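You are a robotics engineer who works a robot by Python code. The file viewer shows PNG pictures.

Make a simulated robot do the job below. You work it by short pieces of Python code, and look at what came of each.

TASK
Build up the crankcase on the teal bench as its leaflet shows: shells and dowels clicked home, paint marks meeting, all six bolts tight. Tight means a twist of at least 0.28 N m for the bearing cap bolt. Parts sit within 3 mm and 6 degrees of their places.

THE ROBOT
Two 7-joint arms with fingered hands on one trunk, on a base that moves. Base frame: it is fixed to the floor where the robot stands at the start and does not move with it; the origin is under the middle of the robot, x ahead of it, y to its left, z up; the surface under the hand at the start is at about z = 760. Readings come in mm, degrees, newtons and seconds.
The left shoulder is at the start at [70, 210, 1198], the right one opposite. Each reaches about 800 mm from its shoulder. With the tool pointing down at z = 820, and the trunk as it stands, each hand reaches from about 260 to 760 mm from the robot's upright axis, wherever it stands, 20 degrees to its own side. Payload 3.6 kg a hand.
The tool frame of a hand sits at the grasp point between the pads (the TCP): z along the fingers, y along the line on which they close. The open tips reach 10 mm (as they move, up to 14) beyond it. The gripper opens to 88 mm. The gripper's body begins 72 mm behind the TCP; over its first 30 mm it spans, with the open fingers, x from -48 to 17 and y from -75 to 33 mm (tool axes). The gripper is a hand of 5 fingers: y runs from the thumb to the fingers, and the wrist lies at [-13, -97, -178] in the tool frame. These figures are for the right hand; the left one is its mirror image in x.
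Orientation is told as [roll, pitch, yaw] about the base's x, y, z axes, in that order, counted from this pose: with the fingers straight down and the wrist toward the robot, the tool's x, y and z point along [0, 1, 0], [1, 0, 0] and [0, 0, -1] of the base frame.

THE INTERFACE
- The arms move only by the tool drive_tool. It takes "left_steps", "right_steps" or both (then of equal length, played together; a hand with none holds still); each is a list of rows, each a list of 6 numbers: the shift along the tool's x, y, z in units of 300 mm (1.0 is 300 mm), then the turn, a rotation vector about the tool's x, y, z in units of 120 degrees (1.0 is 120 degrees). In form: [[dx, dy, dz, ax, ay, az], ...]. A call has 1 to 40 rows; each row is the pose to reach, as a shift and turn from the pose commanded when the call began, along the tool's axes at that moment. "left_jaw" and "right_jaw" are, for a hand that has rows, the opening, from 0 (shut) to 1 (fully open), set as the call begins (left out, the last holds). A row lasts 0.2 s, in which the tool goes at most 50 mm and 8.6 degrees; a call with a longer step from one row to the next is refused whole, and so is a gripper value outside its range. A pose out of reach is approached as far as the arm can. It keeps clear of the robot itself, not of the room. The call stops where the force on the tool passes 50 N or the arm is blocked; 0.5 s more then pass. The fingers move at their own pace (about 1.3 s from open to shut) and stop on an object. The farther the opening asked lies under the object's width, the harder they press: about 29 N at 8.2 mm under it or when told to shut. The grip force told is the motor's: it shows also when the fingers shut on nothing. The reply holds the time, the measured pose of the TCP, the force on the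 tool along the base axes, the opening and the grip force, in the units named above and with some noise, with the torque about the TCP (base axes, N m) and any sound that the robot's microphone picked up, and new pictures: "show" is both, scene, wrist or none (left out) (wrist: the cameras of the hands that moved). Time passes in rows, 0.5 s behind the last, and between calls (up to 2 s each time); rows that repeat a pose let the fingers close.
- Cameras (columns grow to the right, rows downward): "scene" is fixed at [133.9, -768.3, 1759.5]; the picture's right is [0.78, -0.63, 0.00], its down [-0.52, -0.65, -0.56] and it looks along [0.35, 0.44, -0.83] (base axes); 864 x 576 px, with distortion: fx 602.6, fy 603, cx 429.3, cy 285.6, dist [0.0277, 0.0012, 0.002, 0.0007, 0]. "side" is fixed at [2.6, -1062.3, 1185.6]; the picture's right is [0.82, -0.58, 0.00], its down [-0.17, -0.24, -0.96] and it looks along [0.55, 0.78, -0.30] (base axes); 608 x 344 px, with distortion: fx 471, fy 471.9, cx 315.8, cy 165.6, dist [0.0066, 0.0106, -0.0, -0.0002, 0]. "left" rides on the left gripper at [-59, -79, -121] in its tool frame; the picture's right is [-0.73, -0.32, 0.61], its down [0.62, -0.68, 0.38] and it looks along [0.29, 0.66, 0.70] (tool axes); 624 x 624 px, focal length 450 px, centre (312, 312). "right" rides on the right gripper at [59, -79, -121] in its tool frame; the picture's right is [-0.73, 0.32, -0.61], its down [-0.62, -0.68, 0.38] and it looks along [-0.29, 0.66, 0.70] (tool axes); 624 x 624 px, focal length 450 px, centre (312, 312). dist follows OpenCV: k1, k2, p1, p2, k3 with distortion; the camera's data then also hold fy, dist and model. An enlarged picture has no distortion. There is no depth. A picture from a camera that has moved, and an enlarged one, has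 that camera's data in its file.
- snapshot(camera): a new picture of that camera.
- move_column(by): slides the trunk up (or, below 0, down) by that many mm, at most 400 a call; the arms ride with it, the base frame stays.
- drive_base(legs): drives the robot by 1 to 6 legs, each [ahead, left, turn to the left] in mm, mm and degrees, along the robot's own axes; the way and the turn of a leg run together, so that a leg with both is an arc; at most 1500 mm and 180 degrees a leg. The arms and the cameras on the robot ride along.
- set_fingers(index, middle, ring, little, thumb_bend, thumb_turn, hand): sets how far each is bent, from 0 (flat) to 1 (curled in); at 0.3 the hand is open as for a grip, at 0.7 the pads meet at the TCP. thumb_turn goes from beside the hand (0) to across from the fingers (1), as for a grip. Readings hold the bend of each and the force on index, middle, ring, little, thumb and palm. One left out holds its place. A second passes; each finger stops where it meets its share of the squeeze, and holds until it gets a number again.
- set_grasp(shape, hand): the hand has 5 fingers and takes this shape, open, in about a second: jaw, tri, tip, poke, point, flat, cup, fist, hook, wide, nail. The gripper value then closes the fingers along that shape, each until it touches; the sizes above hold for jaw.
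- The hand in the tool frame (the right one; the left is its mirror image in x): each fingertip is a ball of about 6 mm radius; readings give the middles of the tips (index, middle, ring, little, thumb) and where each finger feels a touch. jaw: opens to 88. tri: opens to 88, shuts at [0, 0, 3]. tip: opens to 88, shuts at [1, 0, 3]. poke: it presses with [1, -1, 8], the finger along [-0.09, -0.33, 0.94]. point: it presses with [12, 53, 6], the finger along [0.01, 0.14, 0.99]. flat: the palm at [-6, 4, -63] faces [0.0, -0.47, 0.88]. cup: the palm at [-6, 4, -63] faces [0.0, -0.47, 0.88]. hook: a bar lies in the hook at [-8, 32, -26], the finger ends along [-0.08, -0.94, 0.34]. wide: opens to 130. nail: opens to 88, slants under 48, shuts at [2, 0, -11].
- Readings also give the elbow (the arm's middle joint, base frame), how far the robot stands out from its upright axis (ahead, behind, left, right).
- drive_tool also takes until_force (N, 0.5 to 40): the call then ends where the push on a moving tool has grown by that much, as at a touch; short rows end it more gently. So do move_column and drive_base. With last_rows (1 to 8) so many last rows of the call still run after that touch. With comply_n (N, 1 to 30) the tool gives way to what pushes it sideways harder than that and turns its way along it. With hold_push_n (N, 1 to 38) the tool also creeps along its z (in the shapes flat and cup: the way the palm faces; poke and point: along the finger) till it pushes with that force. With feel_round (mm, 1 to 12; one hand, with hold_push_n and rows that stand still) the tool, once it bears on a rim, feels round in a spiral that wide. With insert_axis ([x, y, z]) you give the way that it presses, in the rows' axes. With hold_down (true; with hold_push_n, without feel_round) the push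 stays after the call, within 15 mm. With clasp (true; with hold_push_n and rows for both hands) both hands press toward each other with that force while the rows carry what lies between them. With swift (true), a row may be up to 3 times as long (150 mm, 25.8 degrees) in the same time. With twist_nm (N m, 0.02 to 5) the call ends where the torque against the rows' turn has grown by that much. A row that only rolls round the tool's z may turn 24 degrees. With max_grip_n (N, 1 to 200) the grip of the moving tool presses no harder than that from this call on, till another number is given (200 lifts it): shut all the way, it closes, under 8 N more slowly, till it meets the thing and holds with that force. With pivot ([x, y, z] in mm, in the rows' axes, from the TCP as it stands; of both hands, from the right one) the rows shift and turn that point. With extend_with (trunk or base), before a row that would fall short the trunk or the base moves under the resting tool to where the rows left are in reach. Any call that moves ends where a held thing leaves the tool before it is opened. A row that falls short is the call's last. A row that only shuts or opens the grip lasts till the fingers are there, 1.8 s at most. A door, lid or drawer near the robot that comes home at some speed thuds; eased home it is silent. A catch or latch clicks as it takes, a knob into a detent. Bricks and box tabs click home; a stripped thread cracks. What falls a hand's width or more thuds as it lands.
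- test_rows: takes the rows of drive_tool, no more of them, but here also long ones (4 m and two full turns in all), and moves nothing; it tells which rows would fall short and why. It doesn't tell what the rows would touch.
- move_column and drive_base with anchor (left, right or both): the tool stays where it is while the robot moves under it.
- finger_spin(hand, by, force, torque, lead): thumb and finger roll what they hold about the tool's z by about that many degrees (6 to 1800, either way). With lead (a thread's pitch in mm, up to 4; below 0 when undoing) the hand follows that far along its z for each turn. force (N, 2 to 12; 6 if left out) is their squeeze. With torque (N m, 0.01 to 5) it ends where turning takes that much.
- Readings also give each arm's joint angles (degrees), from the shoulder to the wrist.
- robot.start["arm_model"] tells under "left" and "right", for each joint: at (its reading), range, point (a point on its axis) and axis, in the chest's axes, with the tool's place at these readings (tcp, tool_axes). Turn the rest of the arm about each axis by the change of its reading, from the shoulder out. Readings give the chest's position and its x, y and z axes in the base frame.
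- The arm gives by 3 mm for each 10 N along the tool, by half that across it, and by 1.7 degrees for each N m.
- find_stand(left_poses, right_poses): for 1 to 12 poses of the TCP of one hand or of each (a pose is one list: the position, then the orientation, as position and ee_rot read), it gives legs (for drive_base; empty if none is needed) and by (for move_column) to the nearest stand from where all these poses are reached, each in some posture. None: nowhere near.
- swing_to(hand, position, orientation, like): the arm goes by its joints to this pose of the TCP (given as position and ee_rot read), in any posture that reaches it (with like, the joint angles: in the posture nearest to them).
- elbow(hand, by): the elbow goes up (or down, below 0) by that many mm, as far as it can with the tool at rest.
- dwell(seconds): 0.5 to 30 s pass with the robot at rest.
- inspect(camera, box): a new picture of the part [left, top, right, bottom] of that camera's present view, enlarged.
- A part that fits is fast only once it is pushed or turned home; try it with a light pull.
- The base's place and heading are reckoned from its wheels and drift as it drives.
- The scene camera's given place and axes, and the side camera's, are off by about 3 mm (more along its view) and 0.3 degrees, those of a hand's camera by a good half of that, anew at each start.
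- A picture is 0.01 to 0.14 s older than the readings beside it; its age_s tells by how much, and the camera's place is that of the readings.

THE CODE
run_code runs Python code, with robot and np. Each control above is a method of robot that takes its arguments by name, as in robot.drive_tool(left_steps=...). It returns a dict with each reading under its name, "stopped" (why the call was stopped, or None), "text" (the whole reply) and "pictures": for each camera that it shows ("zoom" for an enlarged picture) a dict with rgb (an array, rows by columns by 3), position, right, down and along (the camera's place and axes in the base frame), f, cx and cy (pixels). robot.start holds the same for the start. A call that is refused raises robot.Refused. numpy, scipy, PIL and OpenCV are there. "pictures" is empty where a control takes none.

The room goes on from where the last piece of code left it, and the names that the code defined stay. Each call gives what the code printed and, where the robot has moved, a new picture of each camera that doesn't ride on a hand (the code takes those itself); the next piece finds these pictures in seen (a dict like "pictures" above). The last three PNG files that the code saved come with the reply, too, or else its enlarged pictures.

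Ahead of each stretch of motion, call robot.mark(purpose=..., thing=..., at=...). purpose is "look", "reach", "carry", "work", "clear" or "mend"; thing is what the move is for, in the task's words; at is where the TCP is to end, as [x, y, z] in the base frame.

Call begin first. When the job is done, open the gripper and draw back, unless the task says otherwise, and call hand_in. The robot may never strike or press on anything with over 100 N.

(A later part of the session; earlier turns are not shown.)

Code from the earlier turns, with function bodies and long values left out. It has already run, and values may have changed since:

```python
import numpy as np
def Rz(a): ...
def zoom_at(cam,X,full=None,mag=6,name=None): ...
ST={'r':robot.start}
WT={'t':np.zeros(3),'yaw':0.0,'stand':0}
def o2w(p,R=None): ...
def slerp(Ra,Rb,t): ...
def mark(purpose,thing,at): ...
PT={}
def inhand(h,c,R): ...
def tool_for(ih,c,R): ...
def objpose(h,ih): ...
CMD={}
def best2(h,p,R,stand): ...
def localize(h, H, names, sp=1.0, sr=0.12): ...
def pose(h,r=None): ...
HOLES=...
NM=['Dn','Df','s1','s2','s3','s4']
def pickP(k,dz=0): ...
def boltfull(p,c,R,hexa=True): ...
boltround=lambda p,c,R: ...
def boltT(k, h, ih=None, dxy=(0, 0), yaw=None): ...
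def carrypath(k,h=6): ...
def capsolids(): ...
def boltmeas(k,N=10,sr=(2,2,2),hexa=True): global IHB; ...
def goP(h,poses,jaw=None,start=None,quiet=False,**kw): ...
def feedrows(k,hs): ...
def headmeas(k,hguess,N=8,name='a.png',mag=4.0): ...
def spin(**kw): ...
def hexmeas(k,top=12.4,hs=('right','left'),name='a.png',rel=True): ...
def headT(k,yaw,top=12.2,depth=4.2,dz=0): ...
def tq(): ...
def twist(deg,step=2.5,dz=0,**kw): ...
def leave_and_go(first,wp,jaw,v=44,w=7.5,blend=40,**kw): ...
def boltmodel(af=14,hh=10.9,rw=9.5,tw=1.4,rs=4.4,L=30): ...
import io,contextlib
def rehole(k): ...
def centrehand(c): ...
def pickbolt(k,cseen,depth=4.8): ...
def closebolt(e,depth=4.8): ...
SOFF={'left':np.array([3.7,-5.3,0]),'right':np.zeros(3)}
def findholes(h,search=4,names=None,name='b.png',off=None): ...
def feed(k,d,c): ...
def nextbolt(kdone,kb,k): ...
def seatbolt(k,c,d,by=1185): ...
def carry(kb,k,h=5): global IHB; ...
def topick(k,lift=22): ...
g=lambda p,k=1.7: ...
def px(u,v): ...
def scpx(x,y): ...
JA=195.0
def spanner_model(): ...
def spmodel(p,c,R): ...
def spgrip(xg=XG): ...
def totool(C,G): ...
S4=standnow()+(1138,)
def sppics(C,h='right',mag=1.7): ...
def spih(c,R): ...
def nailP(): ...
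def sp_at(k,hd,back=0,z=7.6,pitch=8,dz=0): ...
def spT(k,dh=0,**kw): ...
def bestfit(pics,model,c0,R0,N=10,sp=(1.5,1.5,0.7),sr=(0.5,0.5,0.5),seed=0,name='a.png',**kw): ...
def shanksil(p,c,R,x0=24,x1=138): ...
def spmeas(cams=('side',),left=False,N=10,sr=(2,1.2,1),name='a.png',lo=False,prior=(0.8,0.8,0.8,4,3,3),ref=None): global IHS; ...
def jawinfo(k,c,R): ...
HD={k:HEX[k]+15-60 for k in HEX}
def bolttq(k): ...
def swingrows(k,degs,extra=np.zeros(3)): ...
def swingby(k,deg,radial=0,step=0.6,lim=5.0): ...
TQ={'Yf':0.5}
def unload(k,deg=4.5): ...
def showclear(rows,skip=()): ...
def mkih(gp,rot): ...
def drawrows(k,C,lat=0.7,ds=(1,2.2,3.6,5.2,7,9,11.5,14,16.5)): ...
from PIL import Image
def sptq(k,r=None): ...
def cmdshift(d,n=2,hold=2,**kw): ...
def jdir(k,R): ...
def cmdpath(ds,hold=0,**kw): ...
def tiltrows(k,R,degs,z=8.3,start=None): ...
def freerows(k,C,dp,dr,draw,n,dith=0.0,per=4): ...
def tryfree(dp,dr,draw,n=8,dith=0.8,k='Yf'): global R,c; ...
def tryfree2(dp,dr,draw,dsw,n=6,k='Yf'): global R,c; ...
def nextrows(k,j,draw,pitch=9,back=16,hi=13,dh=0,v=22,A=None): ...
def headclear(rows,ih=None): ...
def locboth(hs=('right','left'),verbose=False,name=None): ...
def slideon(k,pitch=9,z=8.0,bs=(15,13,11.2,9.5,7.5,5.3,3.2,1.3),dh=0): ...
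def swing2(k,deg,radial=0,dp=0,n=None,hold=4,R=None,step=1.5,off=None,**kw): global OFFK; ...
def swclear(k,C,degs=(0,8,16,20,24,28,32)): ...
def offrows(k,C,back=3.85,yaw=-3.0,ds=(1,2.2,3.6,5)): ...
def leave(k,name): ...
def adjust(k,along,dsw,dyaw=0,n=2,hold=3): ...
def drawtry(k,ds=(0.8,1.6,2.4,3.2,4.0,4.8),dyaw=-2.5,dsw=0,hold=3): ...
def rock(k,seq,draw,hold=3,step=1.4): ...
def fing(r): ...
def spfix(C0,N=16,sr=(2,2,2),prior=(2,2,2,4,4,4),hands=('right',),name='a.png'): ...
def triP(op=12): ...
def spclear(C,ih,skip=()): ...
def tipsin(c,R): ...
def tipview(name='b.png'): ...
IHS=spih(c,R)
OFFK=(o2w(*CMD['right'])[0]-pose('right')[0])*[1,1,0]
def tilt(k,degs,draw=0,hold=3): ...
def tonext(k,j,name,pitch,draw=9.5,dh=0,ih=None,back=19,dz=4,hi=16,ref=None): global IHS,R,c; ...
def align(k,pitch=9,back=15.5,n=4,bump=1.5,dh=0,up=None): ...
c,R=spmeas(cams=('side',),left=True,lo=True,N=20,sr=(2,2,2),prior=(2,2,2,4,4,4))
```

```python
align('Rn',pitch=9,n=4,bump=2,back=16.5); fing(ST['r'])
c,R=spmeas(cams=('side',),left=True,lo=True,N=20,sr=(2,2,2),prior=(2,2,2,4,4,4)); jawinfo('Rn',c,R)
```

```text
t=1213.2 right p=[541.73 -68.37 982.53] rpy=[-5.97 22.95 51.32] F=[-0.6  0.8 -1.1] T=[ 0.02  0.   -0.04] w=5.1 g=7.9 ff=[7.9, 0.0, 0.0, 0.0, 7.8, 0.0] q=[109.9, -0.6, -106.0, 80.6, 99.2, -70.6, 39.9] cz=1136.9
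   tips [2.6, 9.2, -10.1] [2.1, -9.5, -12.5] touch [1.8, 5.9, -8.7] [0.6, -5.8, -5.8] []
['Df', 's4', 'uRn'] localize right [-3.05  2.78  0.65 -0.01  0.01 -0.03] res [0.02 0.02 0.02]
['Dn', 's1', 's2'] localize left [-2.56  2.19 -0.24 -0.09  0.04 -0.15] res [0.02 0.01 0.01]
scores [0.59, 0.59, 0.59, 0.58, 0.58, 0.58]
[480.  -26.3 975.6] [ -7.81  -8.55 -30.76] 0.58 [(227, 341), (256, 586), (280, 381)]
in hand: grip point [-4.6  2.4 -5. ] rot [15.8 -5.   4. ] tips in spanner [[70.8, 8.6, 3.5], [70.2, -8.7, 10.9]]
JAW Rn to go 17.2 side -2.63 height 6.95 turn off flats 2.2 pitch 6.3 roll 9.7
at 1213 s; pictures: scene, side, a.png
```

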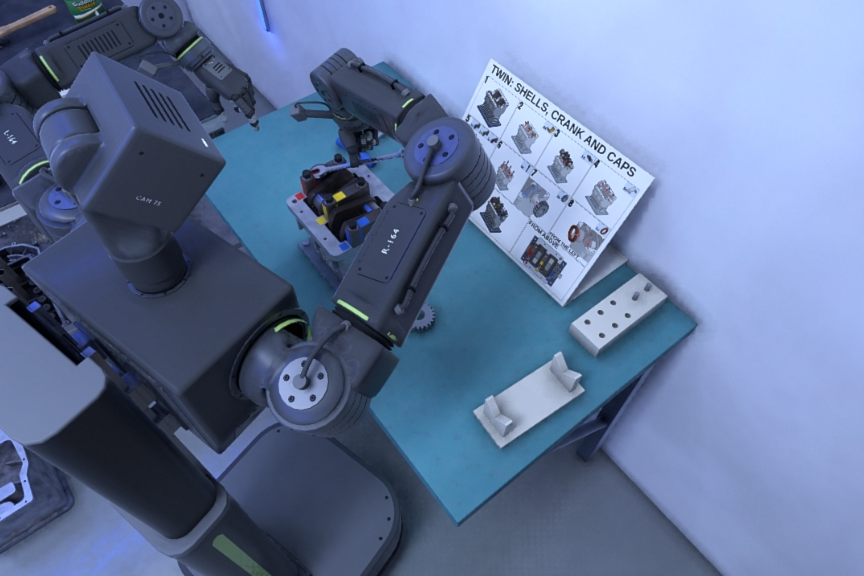

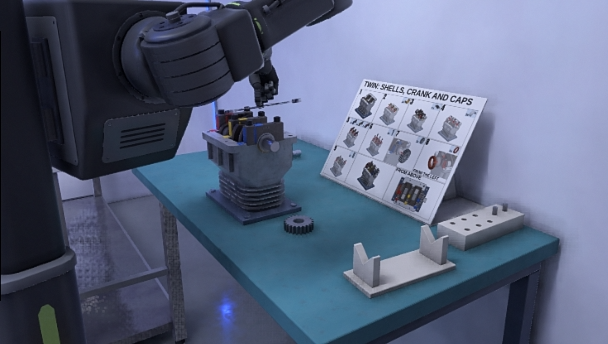

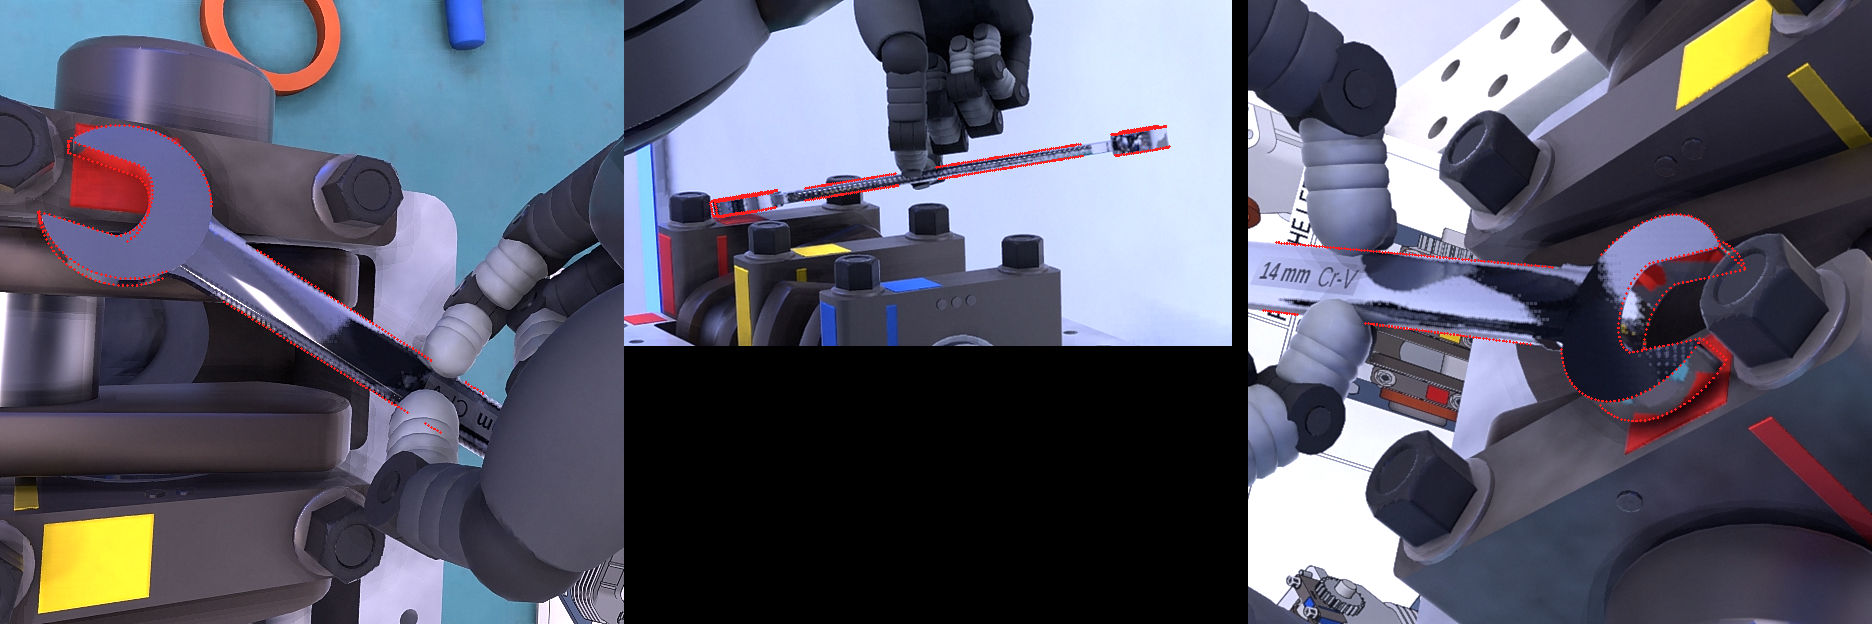

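```python
align('Rn',pitch=9,n=4,bump=0.5,up=0.8,back=16); fing(ST['r'])
c,R=spmeas(cams=('side',),left=True,lo=True,N=20,sr=(3,2,2),prior=(2,2,2,6,4,4)); jawinfo('Rn',c,R)
```

```text
t=1214.3 right p=[539.74 -67.73 983.68] rpy=[-4.69 13.14 51.12] F=[-0.6  0.  -1.1] T=[ 0.03  0.01 -0.02] w=5.1 g=8.4 ff=[8.0, 0.1, 0.1, 0.0, 7.8, 0.0] q=[111.8, 4.4, -106.8, 91.4, 90.1, -62.1, 50.3] cz=1136.9
   tips [2.6, 9.2, -10.1] [2.1, -9.5, -12.5] touch [2.3, 5.8, -8.0] [1.3, -6.1, -5.9] []
['s4', 'uRn', 'uRf'] localize right [-2.12  2.8   0.67  0.06  0.02 -0.04] res [0.04 0.11 0.14]
['Dn', 's1', 's2'] localize left [-2.73  2.12 -0.27 -0.09  0.04 -0.12] res [0.02 0.01 0.01]
scores [0.63, 0.63, 0.63, 0.62, 0.54, 0.53]
[479.2 -24.4 978.6] [  2.43  -7.54 -32.83] 0.62 [(187, 341), (352, 610), (293, 372)]
in hand: grip point [-4.3  2.6 -4.6] rot [16.  -4.1  4.1] tips in spanner [[71.0, 8.5, 3.8], [70.3, -8.8, 11.3]]
JAW Rn to go 15.9 side -0.31 height 9.81 turn off flats 0.3 pitch 7.9 roll -0.4
at 1214 s; pictures: scene, side, a.png
```

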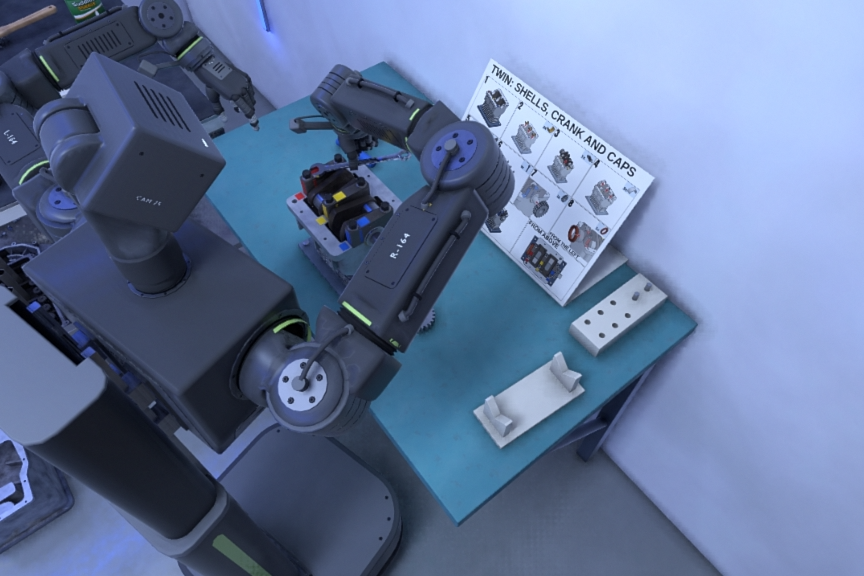

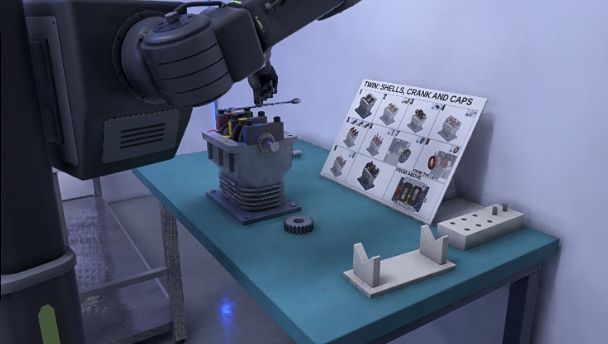

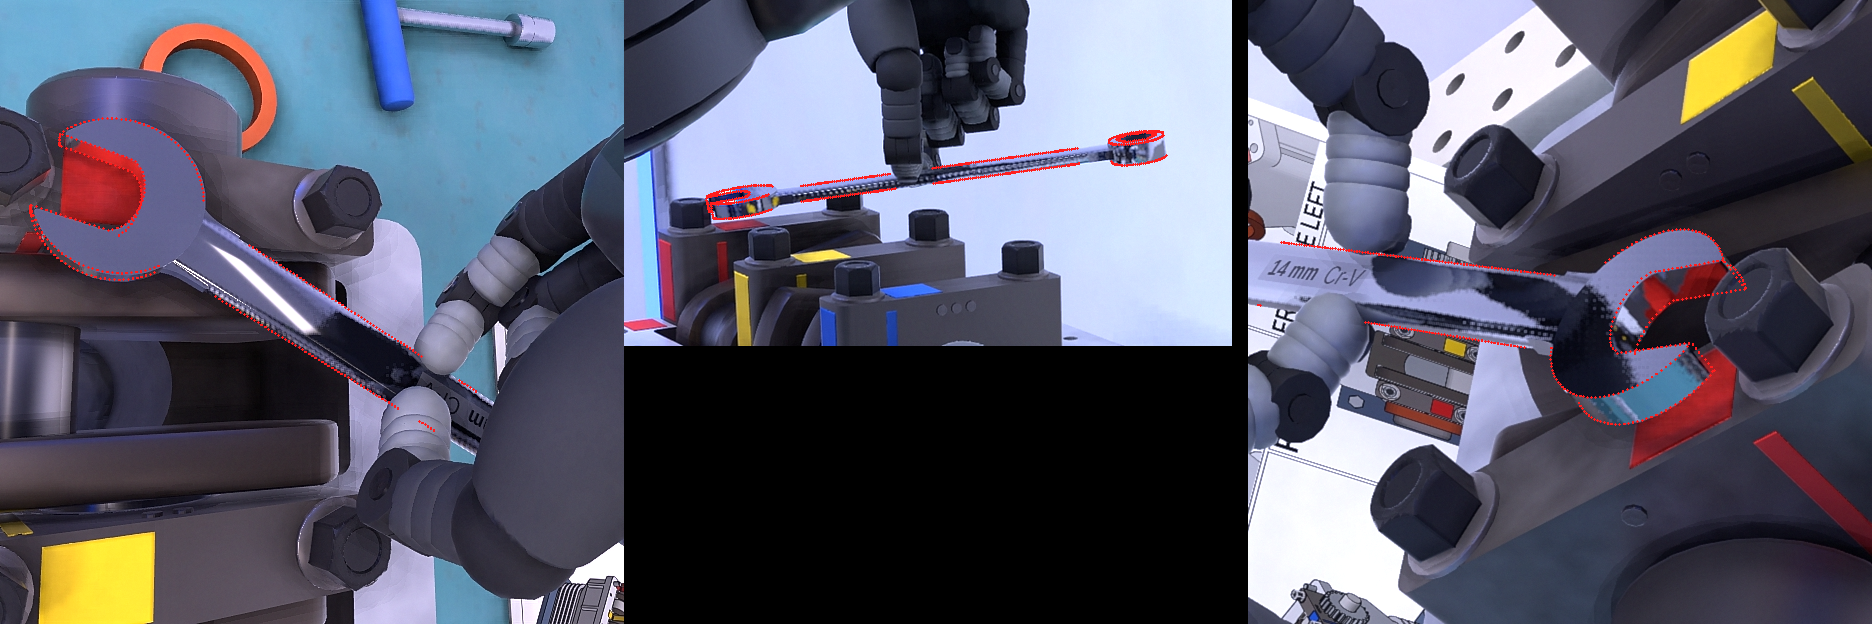

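```python
BS=(15,13.2,11.4,9.6,7.6,5.6,3.9,2.9)
mark('work','bearing cap bolt (red cap, near side): slide the spanner on and tighten',tuple(spT('Rn',pitch=9)[0]))
slideon('Rn',pitch=9,z=7.5,bs=BS); fing(ST['r'])
c,R=spmeas(cams=('side',),left=True,lo=True,N=14,sr=(2,2,2),prior=(2,2,2,4,4,4)); jawinfo('Rn',c,R); swclear('Rn',(c,R))
```

```text
None
    single pull -0.72 tang -0.01 Fz -0.4 TWIST -0.0 + 0.01 T [0.02 0.04 0.01] ff 8.2 7.1
   tips [2.6, 9.2, -10.1] [2.1, -9.5, -12.5] touch [1.1, 5.2, -8.0] [-0.1, -5.7, -5.7] []
right NOT localized {'s3': np.float64(3.8), 's4': np.float64(26.3), 'uYn': np.float64(3.5), 'uYf': np.float64(3.9), 'uRn': np.float64(4.2), 'uRf': np.float64(4.7)}
['Dn', 's1', 's2'] localize left [-2.56  2.19 -0.24 -0.09  0.04 -0.15] res [0.02 0.01 0.01]
scores [0.53, 0.47, 0.46, 0.45, 0.42, 0.38]
[468.1 -20.4 976.1] [  2.32  -8.66 -33.9 ] 0.55 [(144, 347), (320, 609), (279, 377)]
in hand: grip point [-2.2  2.1 -5. ] rot [15.7 -3.7  3.7] tips in spanner [[73.0, 8.6, 3.2], [72.5, -8.7, 10.6]]
JAW Rn to go 4.1 side 0.24 height 7.15 turn off flats -0.7 pitch 9.0 roll 0.0
[(0, (13.0, 'hYf'), (8.7, 'capR')), (8, (11.1, 'hYf'), (7.3, 'hYf')), (16, (11.1, 'hYf'), (5.8, 'hYf')), (20, (8.2, 'hYf'), (5.9, 'hYf')), (24, (7.1, 'hYf'), (7.1, 'hYf')), (28, (8.2, 'hYf'), (9.2, 'hYf')), (32, (8.9, 'hYf'), (13.8, 'hYf'))]
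at 1216 s; pictures: scene, side, a.png
```

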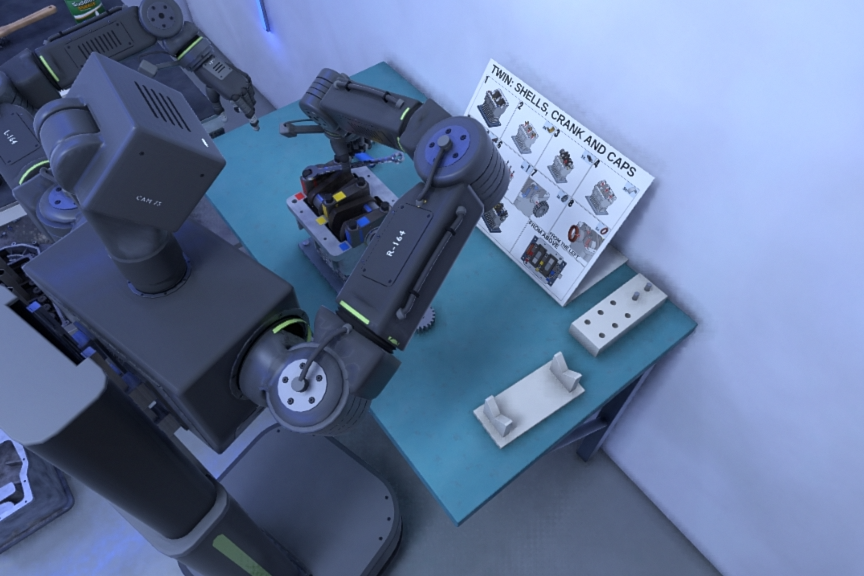

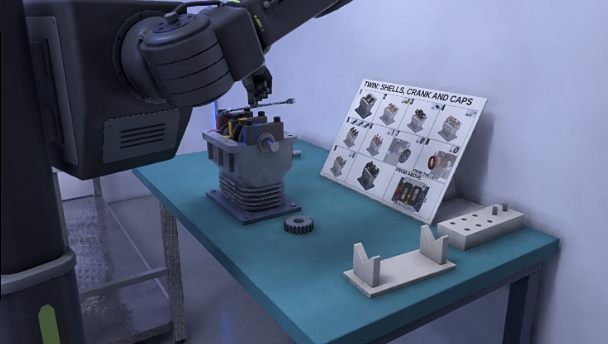

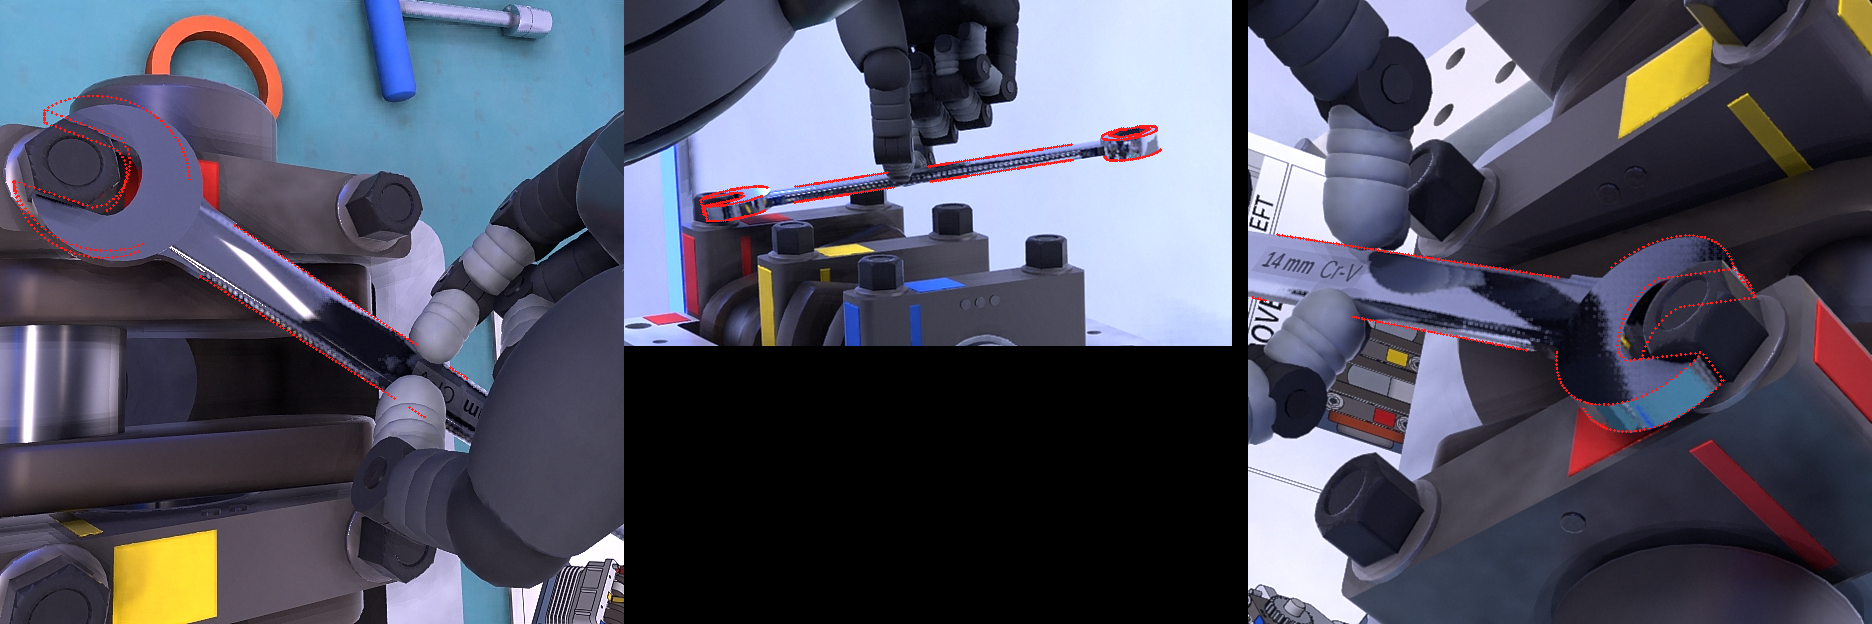

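```python
def locboth(hs=('right','left'),verbose=False,name=None):
    for h in hs:
        names=NM+(['u'+k for k in HOLES] if h=='right' else [])
        if h=='left' and SOFF.get('parked',True): names=[k for k in names if k not in('Df','s3','s4')]
        H=findholes(h,search=5.5,names=names,name=name if h=='right' else None,off=SOFF[h]); good=[k for k in H if k[0]!='u' and H[k][2]>9.5]; ok=good+[k for k in H if k[0]=='u' and H[k][2]>3.3]
        if verbose: print({k:(round(v[2],1),(v[1]-PT[k]).round(1)[:2].tolist()) for k,v in H.items()})
        if len(ok)>=2:
            m=np.median([H[k][1]-PT[k] for k in (good if good else ok)],0); ok=[k for k in ok if np.linalg.norm(H[k][1]-PT[k]-m)<(2.1 if k in good else 1.8)]
            if h=='left' and len(ok)>=3: SOFF[h]=m
        if len(ok)>=2:
            buf=io.StringIO()
            with contextlib.redirect_stdout(buf): localize(h,H,ok,sp=(4 if h=='left' else 1.8),sr=(0.4 if h=='left' else 0.12))
            print(ok,buf.getvalue().strip())
        else: print(h,'NOT localized',{k:round(v[2],1) for k,v in H.items()})
locboth(verbose=True)
c,R=spmeas(cams=('side',),left=True,lo=False,N=20,sr=(2,2,2),prior=(2,2,2,4,4,4),ref=inhand('right',c,R)); jawinfo('Rn',c,R)
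X=HOLES['Rn']+[0,0,10]; a=zoom_at('right',X,None,6); Image.fromarray(np.clip(a['rgb']*1.6,0,255).astype('uint8')).save('b.png')
```

```text
{'s3': (np.float64(3.7), [-5.5, -3.4]), 's4': (np.float64(26.1), [3.2, -2.2]), 'uYn': (np.float64(3.5), [2.4, -1.8]), 'uYf': (np.float64(3.8), [2.2, -5.2]), 'uRn': (np.float64(4.3), [2.4, -1.7]), 'uRf': (np.float64(4.7), [2.5, -1.4])}
['s4', 'uYn', 'uRn', 'uRf'] localize right [-2.28  1.64 -0.63  0.15  0.13 -0.03] res [0.11 0.09 0.14 0.12]
{'Dn': (np.float64(15.1), [3.0, -2.1]), 's1': (np.float64(17.7), [3.1, -2.0]), 's2': (np.float64(18.3), [3.2, -1.8])}
['Dn', 's1', 's2'] localize left [-2.56  2.14 -0.25 -0.08  0.04 -0.14] res [0.02 0.01 0.01]
scores [0.6, 0.6, 0.6, 0.6, 0.6, 0.6]
[467.8 -20.1 976.1] [  2.65  -8.63 -33.94] 0.6 [(189, 341), (338, 614), (277, 369)]
in hand: grip point [-4.2  2.4 -4.5] rot [16.  -3.8  3.6] tips in spanner [[71.0, 8.5, 3.8], [70.5, -8.7, 11.3]]
JAW Rn to go 3.8 side 0.41 height 7.19 turn off flats -0.7 pitch 9.0 roll -0.3
at 1216 s; pictures: a.png, b.png
```

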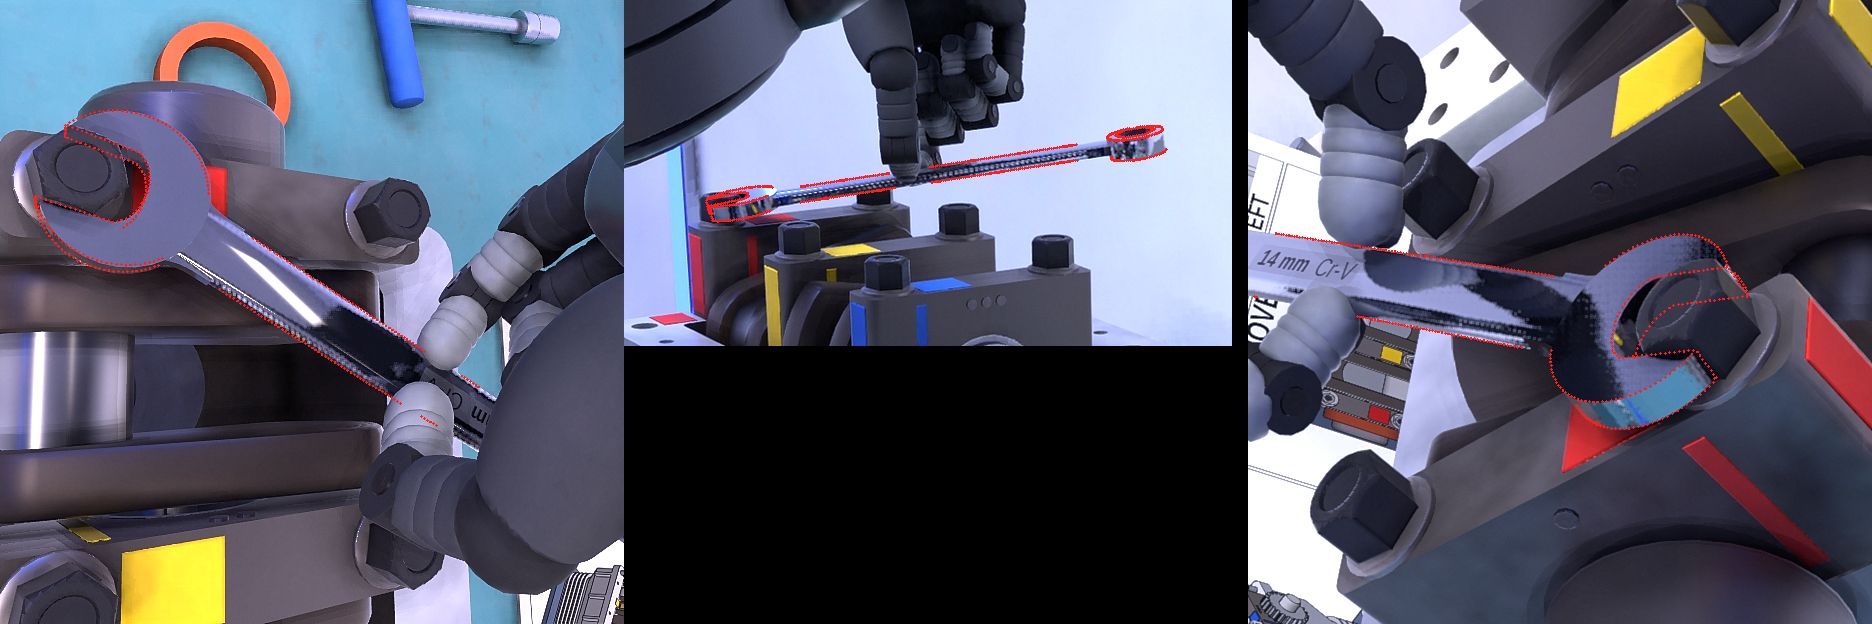

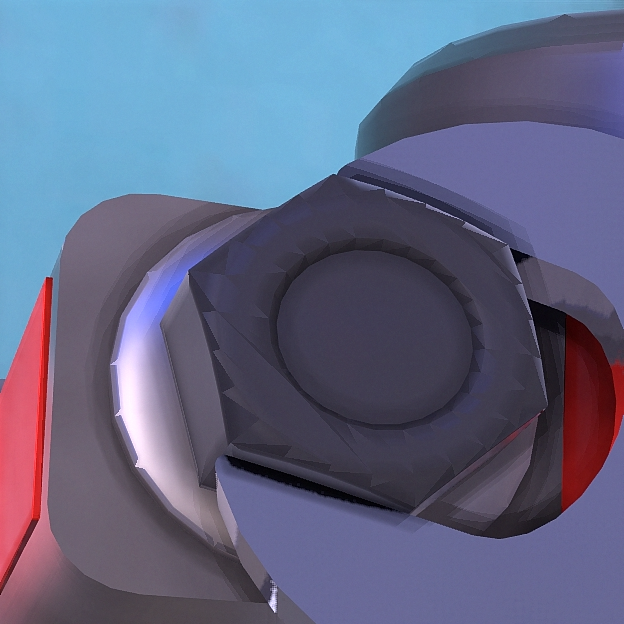

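```python
def swing3(k,deg,push=0,radial=0,hold=4,step=1.5,fresh=True,**kw):
    global OFFK
    p,Rt=o2w(*CMD['right'])
    if fresh: OFFK=(p-pose('right')[0])*[1,1,0]
    X=HOLES[k]+[0,0,8]+OFFK; rows=[]
    if push: j=jdir(k,R)[0]; rows=[(p+j*push*0.6,Rt),(p+j*push,Rt)]; p1=p+j*push
    else: p1=p
    u=(p1-X)*[1,1,0]; u/=np.linalg.norm(u); n=max(2,int(np.ceil(abs(deg)/step)))
    for i in range(1,n+1):
        s=i/n; Q=Rz(-deg*s); rows.append((X+Q@(p1+u*radial*s-X),Q@Rt))
    r=goP('right',rows+[rows[-1]]*hold,start=(p,Rt),quiet=True,**kw); print('t',r['clock'],r['stopped'],[l for l in r['text'].split('\n') if 'heard' in l]); t=sptq(k); fing(r); return t
t=swing3('Rn',22,push=1.2,until_force=8)
c,R=spmeas(cams=('side',),left=True,lo=True,N=14,sr=(2,2,2),prior=(2,2,2,4,4,4)); jawinfo('Rn',c,R)
```

```text
t 1220.7 None []
    mean pull -0.13 tang 4.98 Fz -0.79 TWIST 0.395 + 0.03 T [0.02 0.04 0.03] ff 10.4 5.2
   tips [2.6, 9.2, -10.1] [2.1, -9.5, -12.5] touch [2.0, 5.9, -9.1] [0.9, -5.4, -6.4] []
['s3', 'uYn', 'uBf', 'uRn', 'uRf'] localize right [-2.07  1.18  0.65  0.02  0.18 -0.06] res [0.17 0.13 0.08 0.14 0.17]
['Dn', 's1', 's2'] localize left [-2.63  2.17 -0.27 -0.09  0.04 -0.12] res [0.02 0.01 0.01]
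scores [0.62, 0.61, 0.61, 0.6, 0.56, 0.52]
[464.7 -21.4 975.9] [  2.04  -9.48 -54.71] 0.63 [(225, 348), (313, 543), (278, 400)]
in hand: grip point [-4.5  3.2 -5. ] rot [15.8 -5.   4.8] tips in spanner [[70.9, 7.9, 3.7], [70.1, -9.4, 11.1]]
JAW Rn to go 1.5 side 0.33 height 6.91 turn off flats -21.5 pitch 9.7 roll 0.5
at 1221 s; pictures: scene, side, a.png
```

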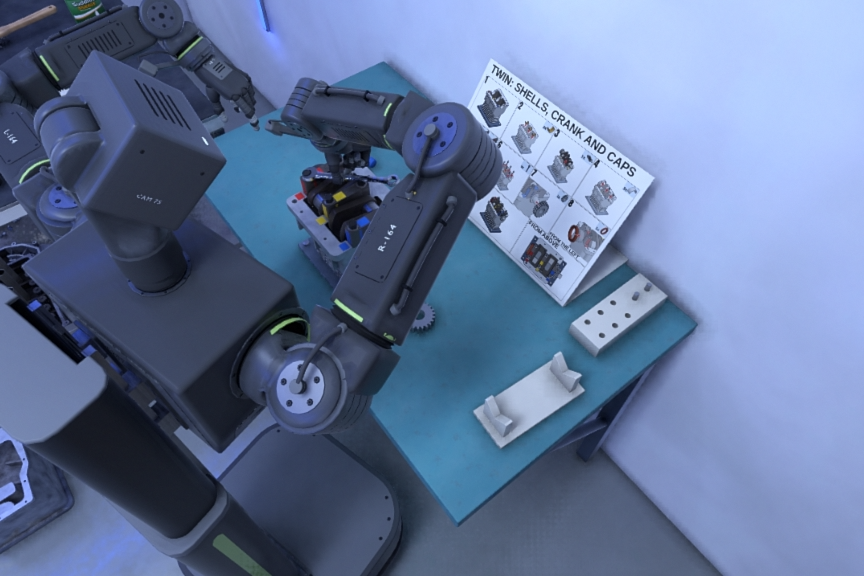

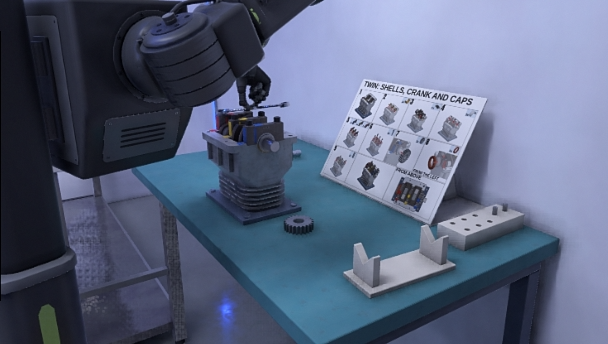

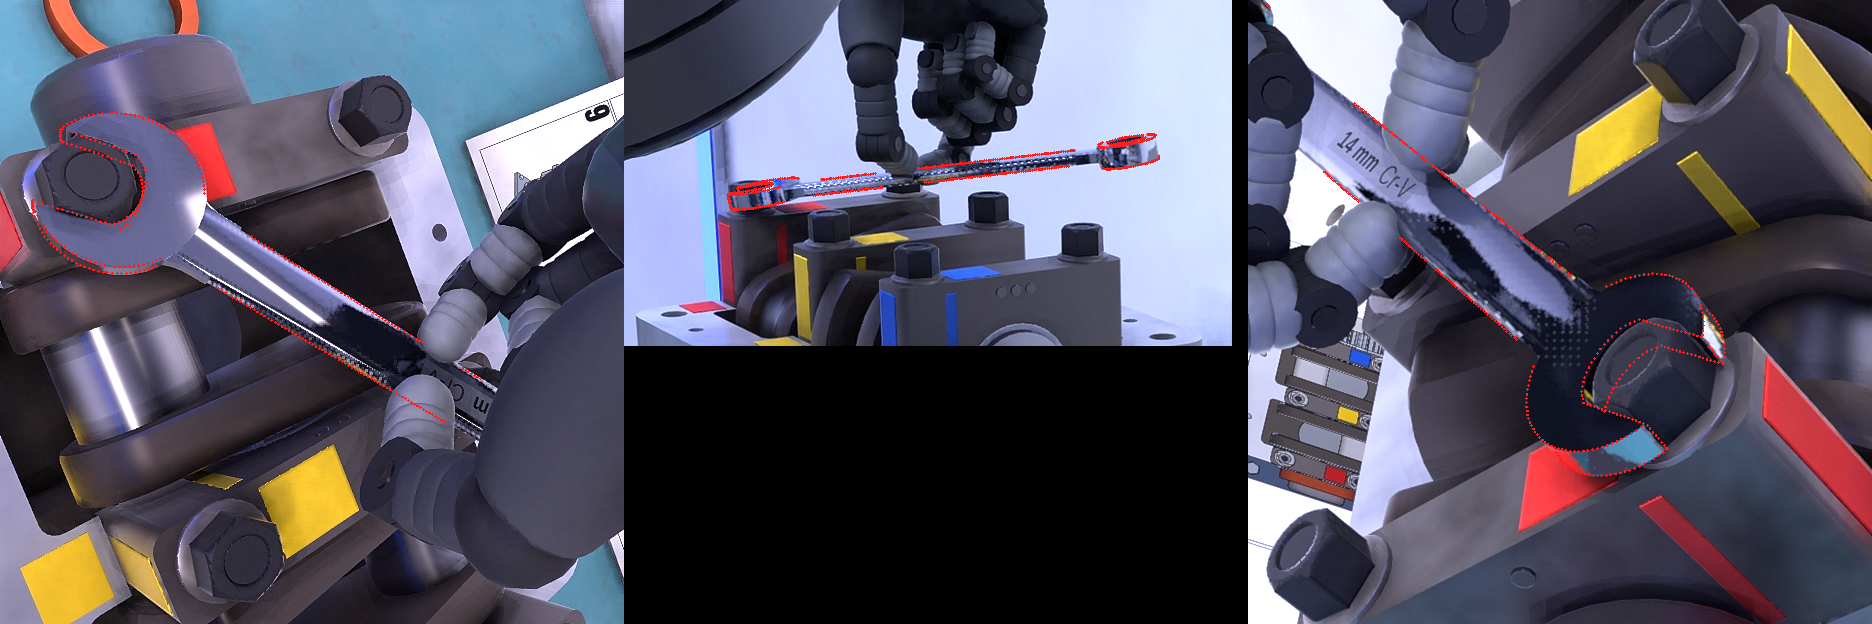

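```python
TQ['Rn']=0.40
def leave(k,name,back=3.2,yaw=-1.5,ds=(0.8,1.7,2.7,3.7),hold=0):
    rows,j=offrows(k,(c,R),back,yaw,ds); mark('clear','spanner off the '+name,tuple(rows[-1][0]))
    r=goP('right',rows+[rows[-1]]*hold,start=o2w(*CMD['right']),quiet=True); sptq(k); fing(r)
    F=Rz(WT['yaw'])@np.array(r['right_force']); return j,float(F@j)
j,pull=leave('Rn','red cap near bolt'); print(pull)
c,R=spmeas(cams=('side',),left=True,lo=True,N=14,sr=(2,2,2),prior=(2,2,2,4,4,4)); jawinfo('Rn',c,R)
```

```text
single pull 3.87 tang -1.02 Fz -2.1 TWIST -0.083 + 0.03 T [-0.03  0.    0.03] ff 9.0 7.9
   tips [2.6, 9.2, -10.1] [2.8, -10.7, -12.2] touch [1.0, 4.9, -8.0] [5.1, -7.2, -6.3] []
3.999886179921197
['s3', 'uYn', 'uBf', 'uRn', 'uRf'] localize right [-2.04  1.65  1.35  0.    0.19 -0.03] res [0.16 0.08 0.08 0.13 0.14]
['Dn', 's1', 's2'] localize left [-1.91  2.44 -0.82 -0.03  0.03 -0.13] res [0.02 0.02 0.01]
scores [0.6, 0.6, 0.6, 0.6, 0.59, 0.37]
[465.  -21.4 975.9] [  2.38  -9.4  -52.26] 0.6 [(226, 347), (280, 544), (281, 406)]
in hand: grip point [-3.7  2.3 -4.7] rot [16.2 -5.1  5.1] tips in spanner [[71.9, 8.8, 3.5], [70.1, -9.6, 11.2]]
JAW Rn to go 1.8 side 0.29 height 6.89 turn off flats -19.0 pitch 9.7 roll 0.2
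at 1223 s; pictures: scene, side, a.png
```

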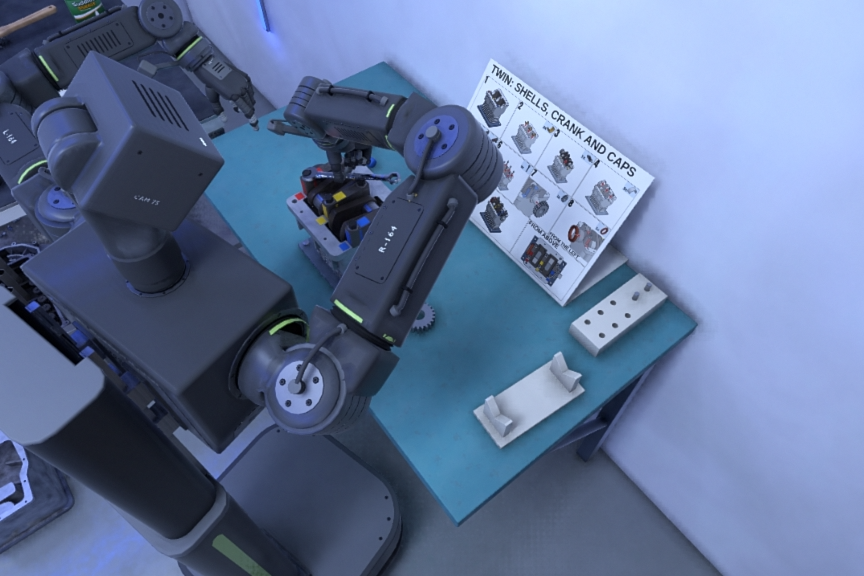

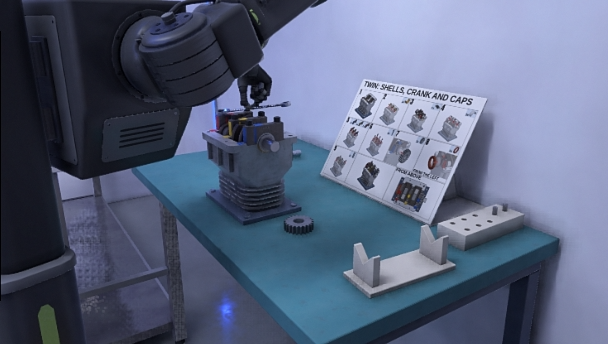

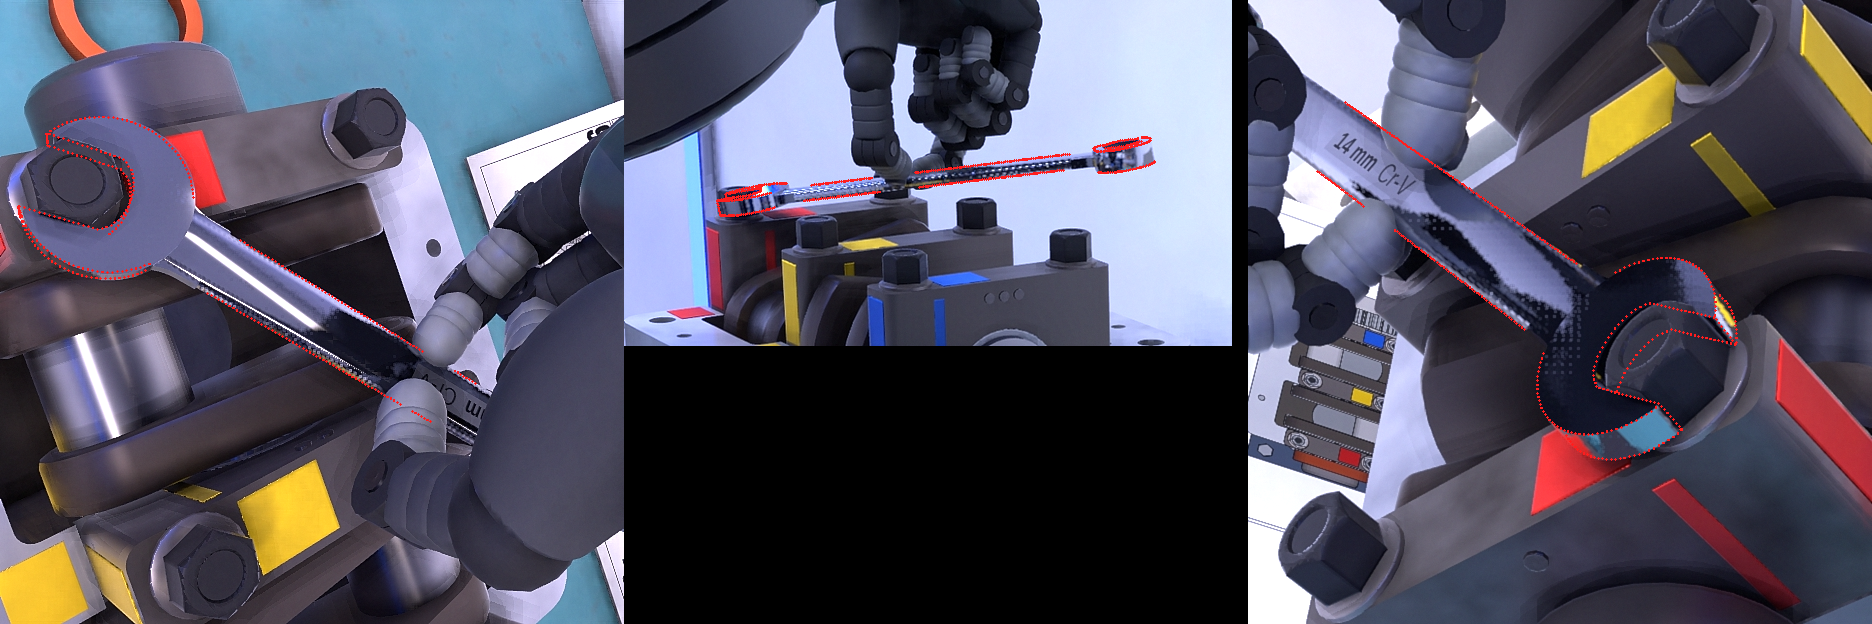

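```python
mark('mend','free the spanner jaw on the red cap near bolt',tuple(pose('right')[0]))
rock('Rn',[-2.2,-0.6],0.0,hold=3,step=0.8)
c,R=spmeas(cams=('side',),left=True,lo=True,N=14,sr=(2,2,2),prior=(2,2,2,4,4,4)); jawinfo('Rn',c,R)
```

```text
mean pull 0.79 tang 0.02 Fz -1.16 TWIST 0.002 + 0.06 T [0.   0.01 0.06] ff 8.2 7.2
   tips [2.6, 9.2, -10.1] [1.8, -11.2, -11.3] touch [1.3, 4.7, -7.9] [4.0, -6.8, -6.6] []
['s3', 'uYn', 'uBf', 'uRn', 'uRf'] localize right [-2.05  2.03  0.45  0.03  0.18 -0.08] res [0.15 0.13 0.07 0.13 0.15]
['Dn', 's1', 's2'] localize left [-2.96  1.51 -0.8  -0.02  0.04 -0.12] res [0.02 0.02 0.  ]
scores [0.62, 0.61, 0.61, 0.61, 0.61, 0.38]
[466.7 -22.7 975.9] [  3.01  -8.58 -53.31] 0.62 [(213, 352), (300, 550), (305, 409)]
in hand: grip point [-3.8  2.2 -4.7] rot [16.9 -4.2  5.2] tips in spanner [[71.7, 8.9, 3.3], [70.7, -10.2, 10.5]]
JAW Rn to go 3.9 side 0.36 height 6.97 turn off flats -20.1 pitch 9.1 roll -0.7
at 1224 s; pictures: scene, side, a.png
```

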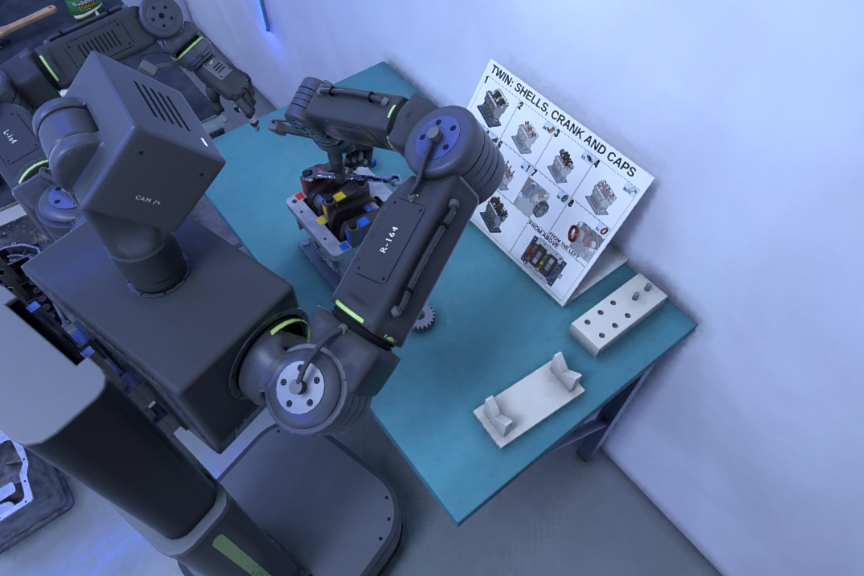

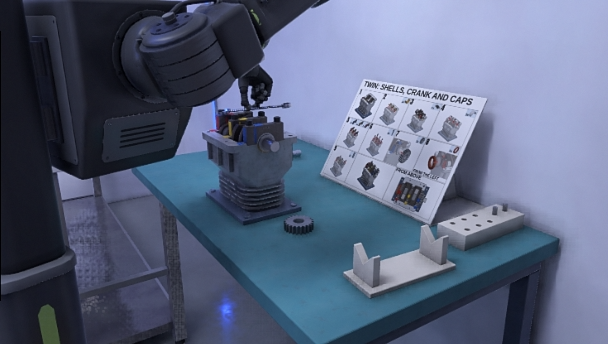

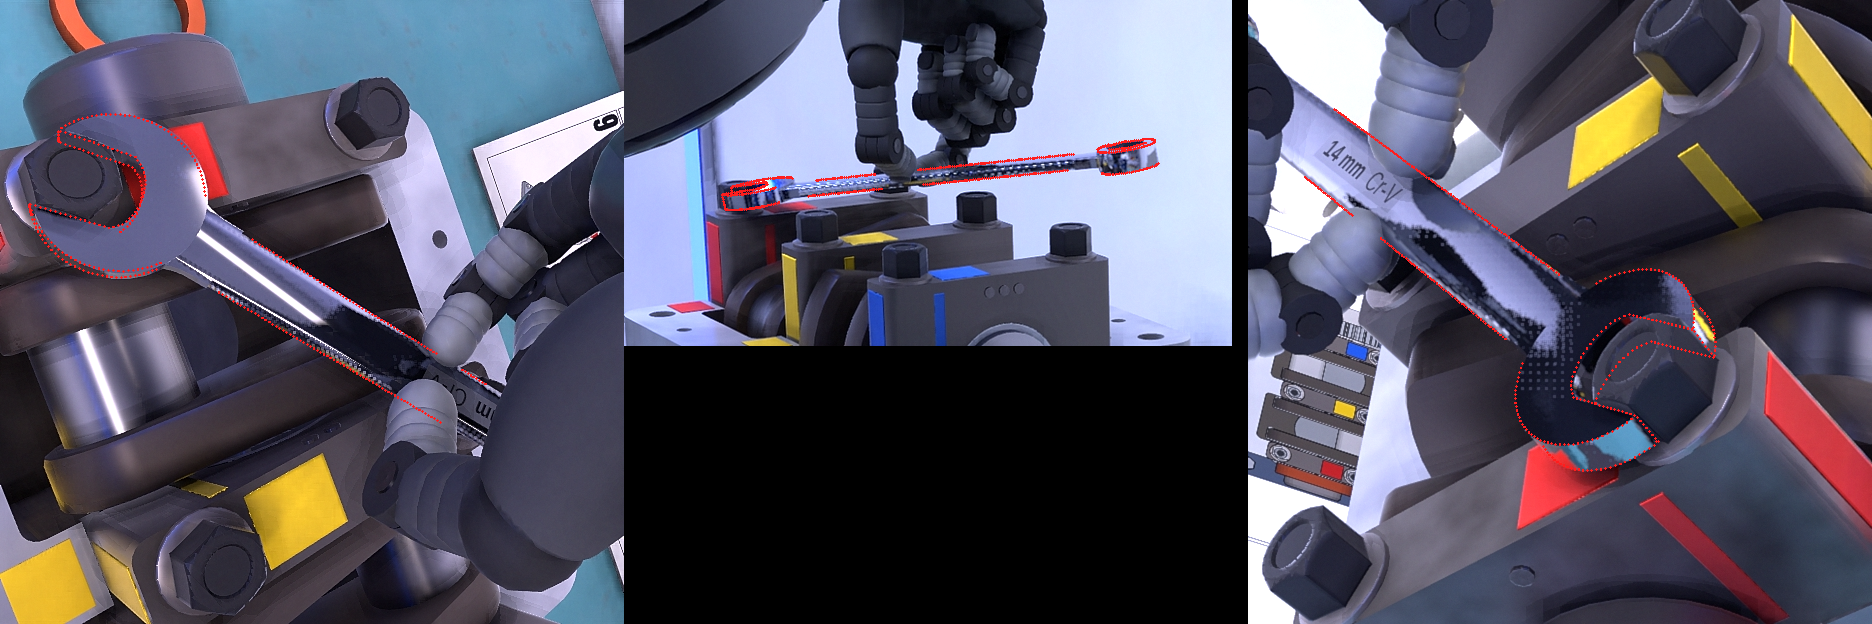

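```python
IHN=mkih([-4.0,2.3,-4.6],[17,-4,3.8]); j=jdir('Rn',R)[0]
tonext('Rf',j,'red cap far bolt',5,draw=11.5,back=18,dz=1,hi=14)
```

```text
clear (7.7, 'hYf')
every row is in reach
right fingertips at the last pose, as 
t=1228.4 right p=[617.35 -48.79 980.17] rpy=[-2.28 15.61 64.66] F=[ 0.1  0.  -1.4] T=[ 0.01  0.   -0.01] w=4.7 g=8.0 ff=[7.8, 0.1, 0.0, 0.0, 8.7, 0.0] q=[102.3, 0.5, -101.6, 65.4, 98.8, -64.4, 13.6] cz=1137.2
   tips [2.9, 8.3, -10.6] [1.9, -10.4, -10.2] touch [1.9, 5.1, -9.0] [0.9, -6.8, -4.7] []
['s3', 'uRf'] localize right [-1.84  1.84  0.38 -0.    0.01 -0.02] res [0.02 0.02]
['Dn', 's1', 's2'] localize left [-3.11  1.52 -0.85 -0.02  0.04 -0.1 ] res [0.03 0.03 0.  ]
scores [0.59, 0.58, 0.55, 0.48, 0.44, 0.42]
[546.2 -17.6 976.6] [ 11.04  -6.51 -21.37] 0.59 [(205, 344), (442, 643), (173, 394)]
in hand: grip point [-1.   1.2 -4.8] rot [26.9 -5.   2.1] tips in spanner [[73.9, 9.2, 2.2], [74.2, -7.7, 10.3]]
JAW Rf to go 13.5 side 3.72 height 7.7 turn off flats -1.5 pitch 9.1 roll -8.9
at 1228 s; pictures: scene, side, a.png
```

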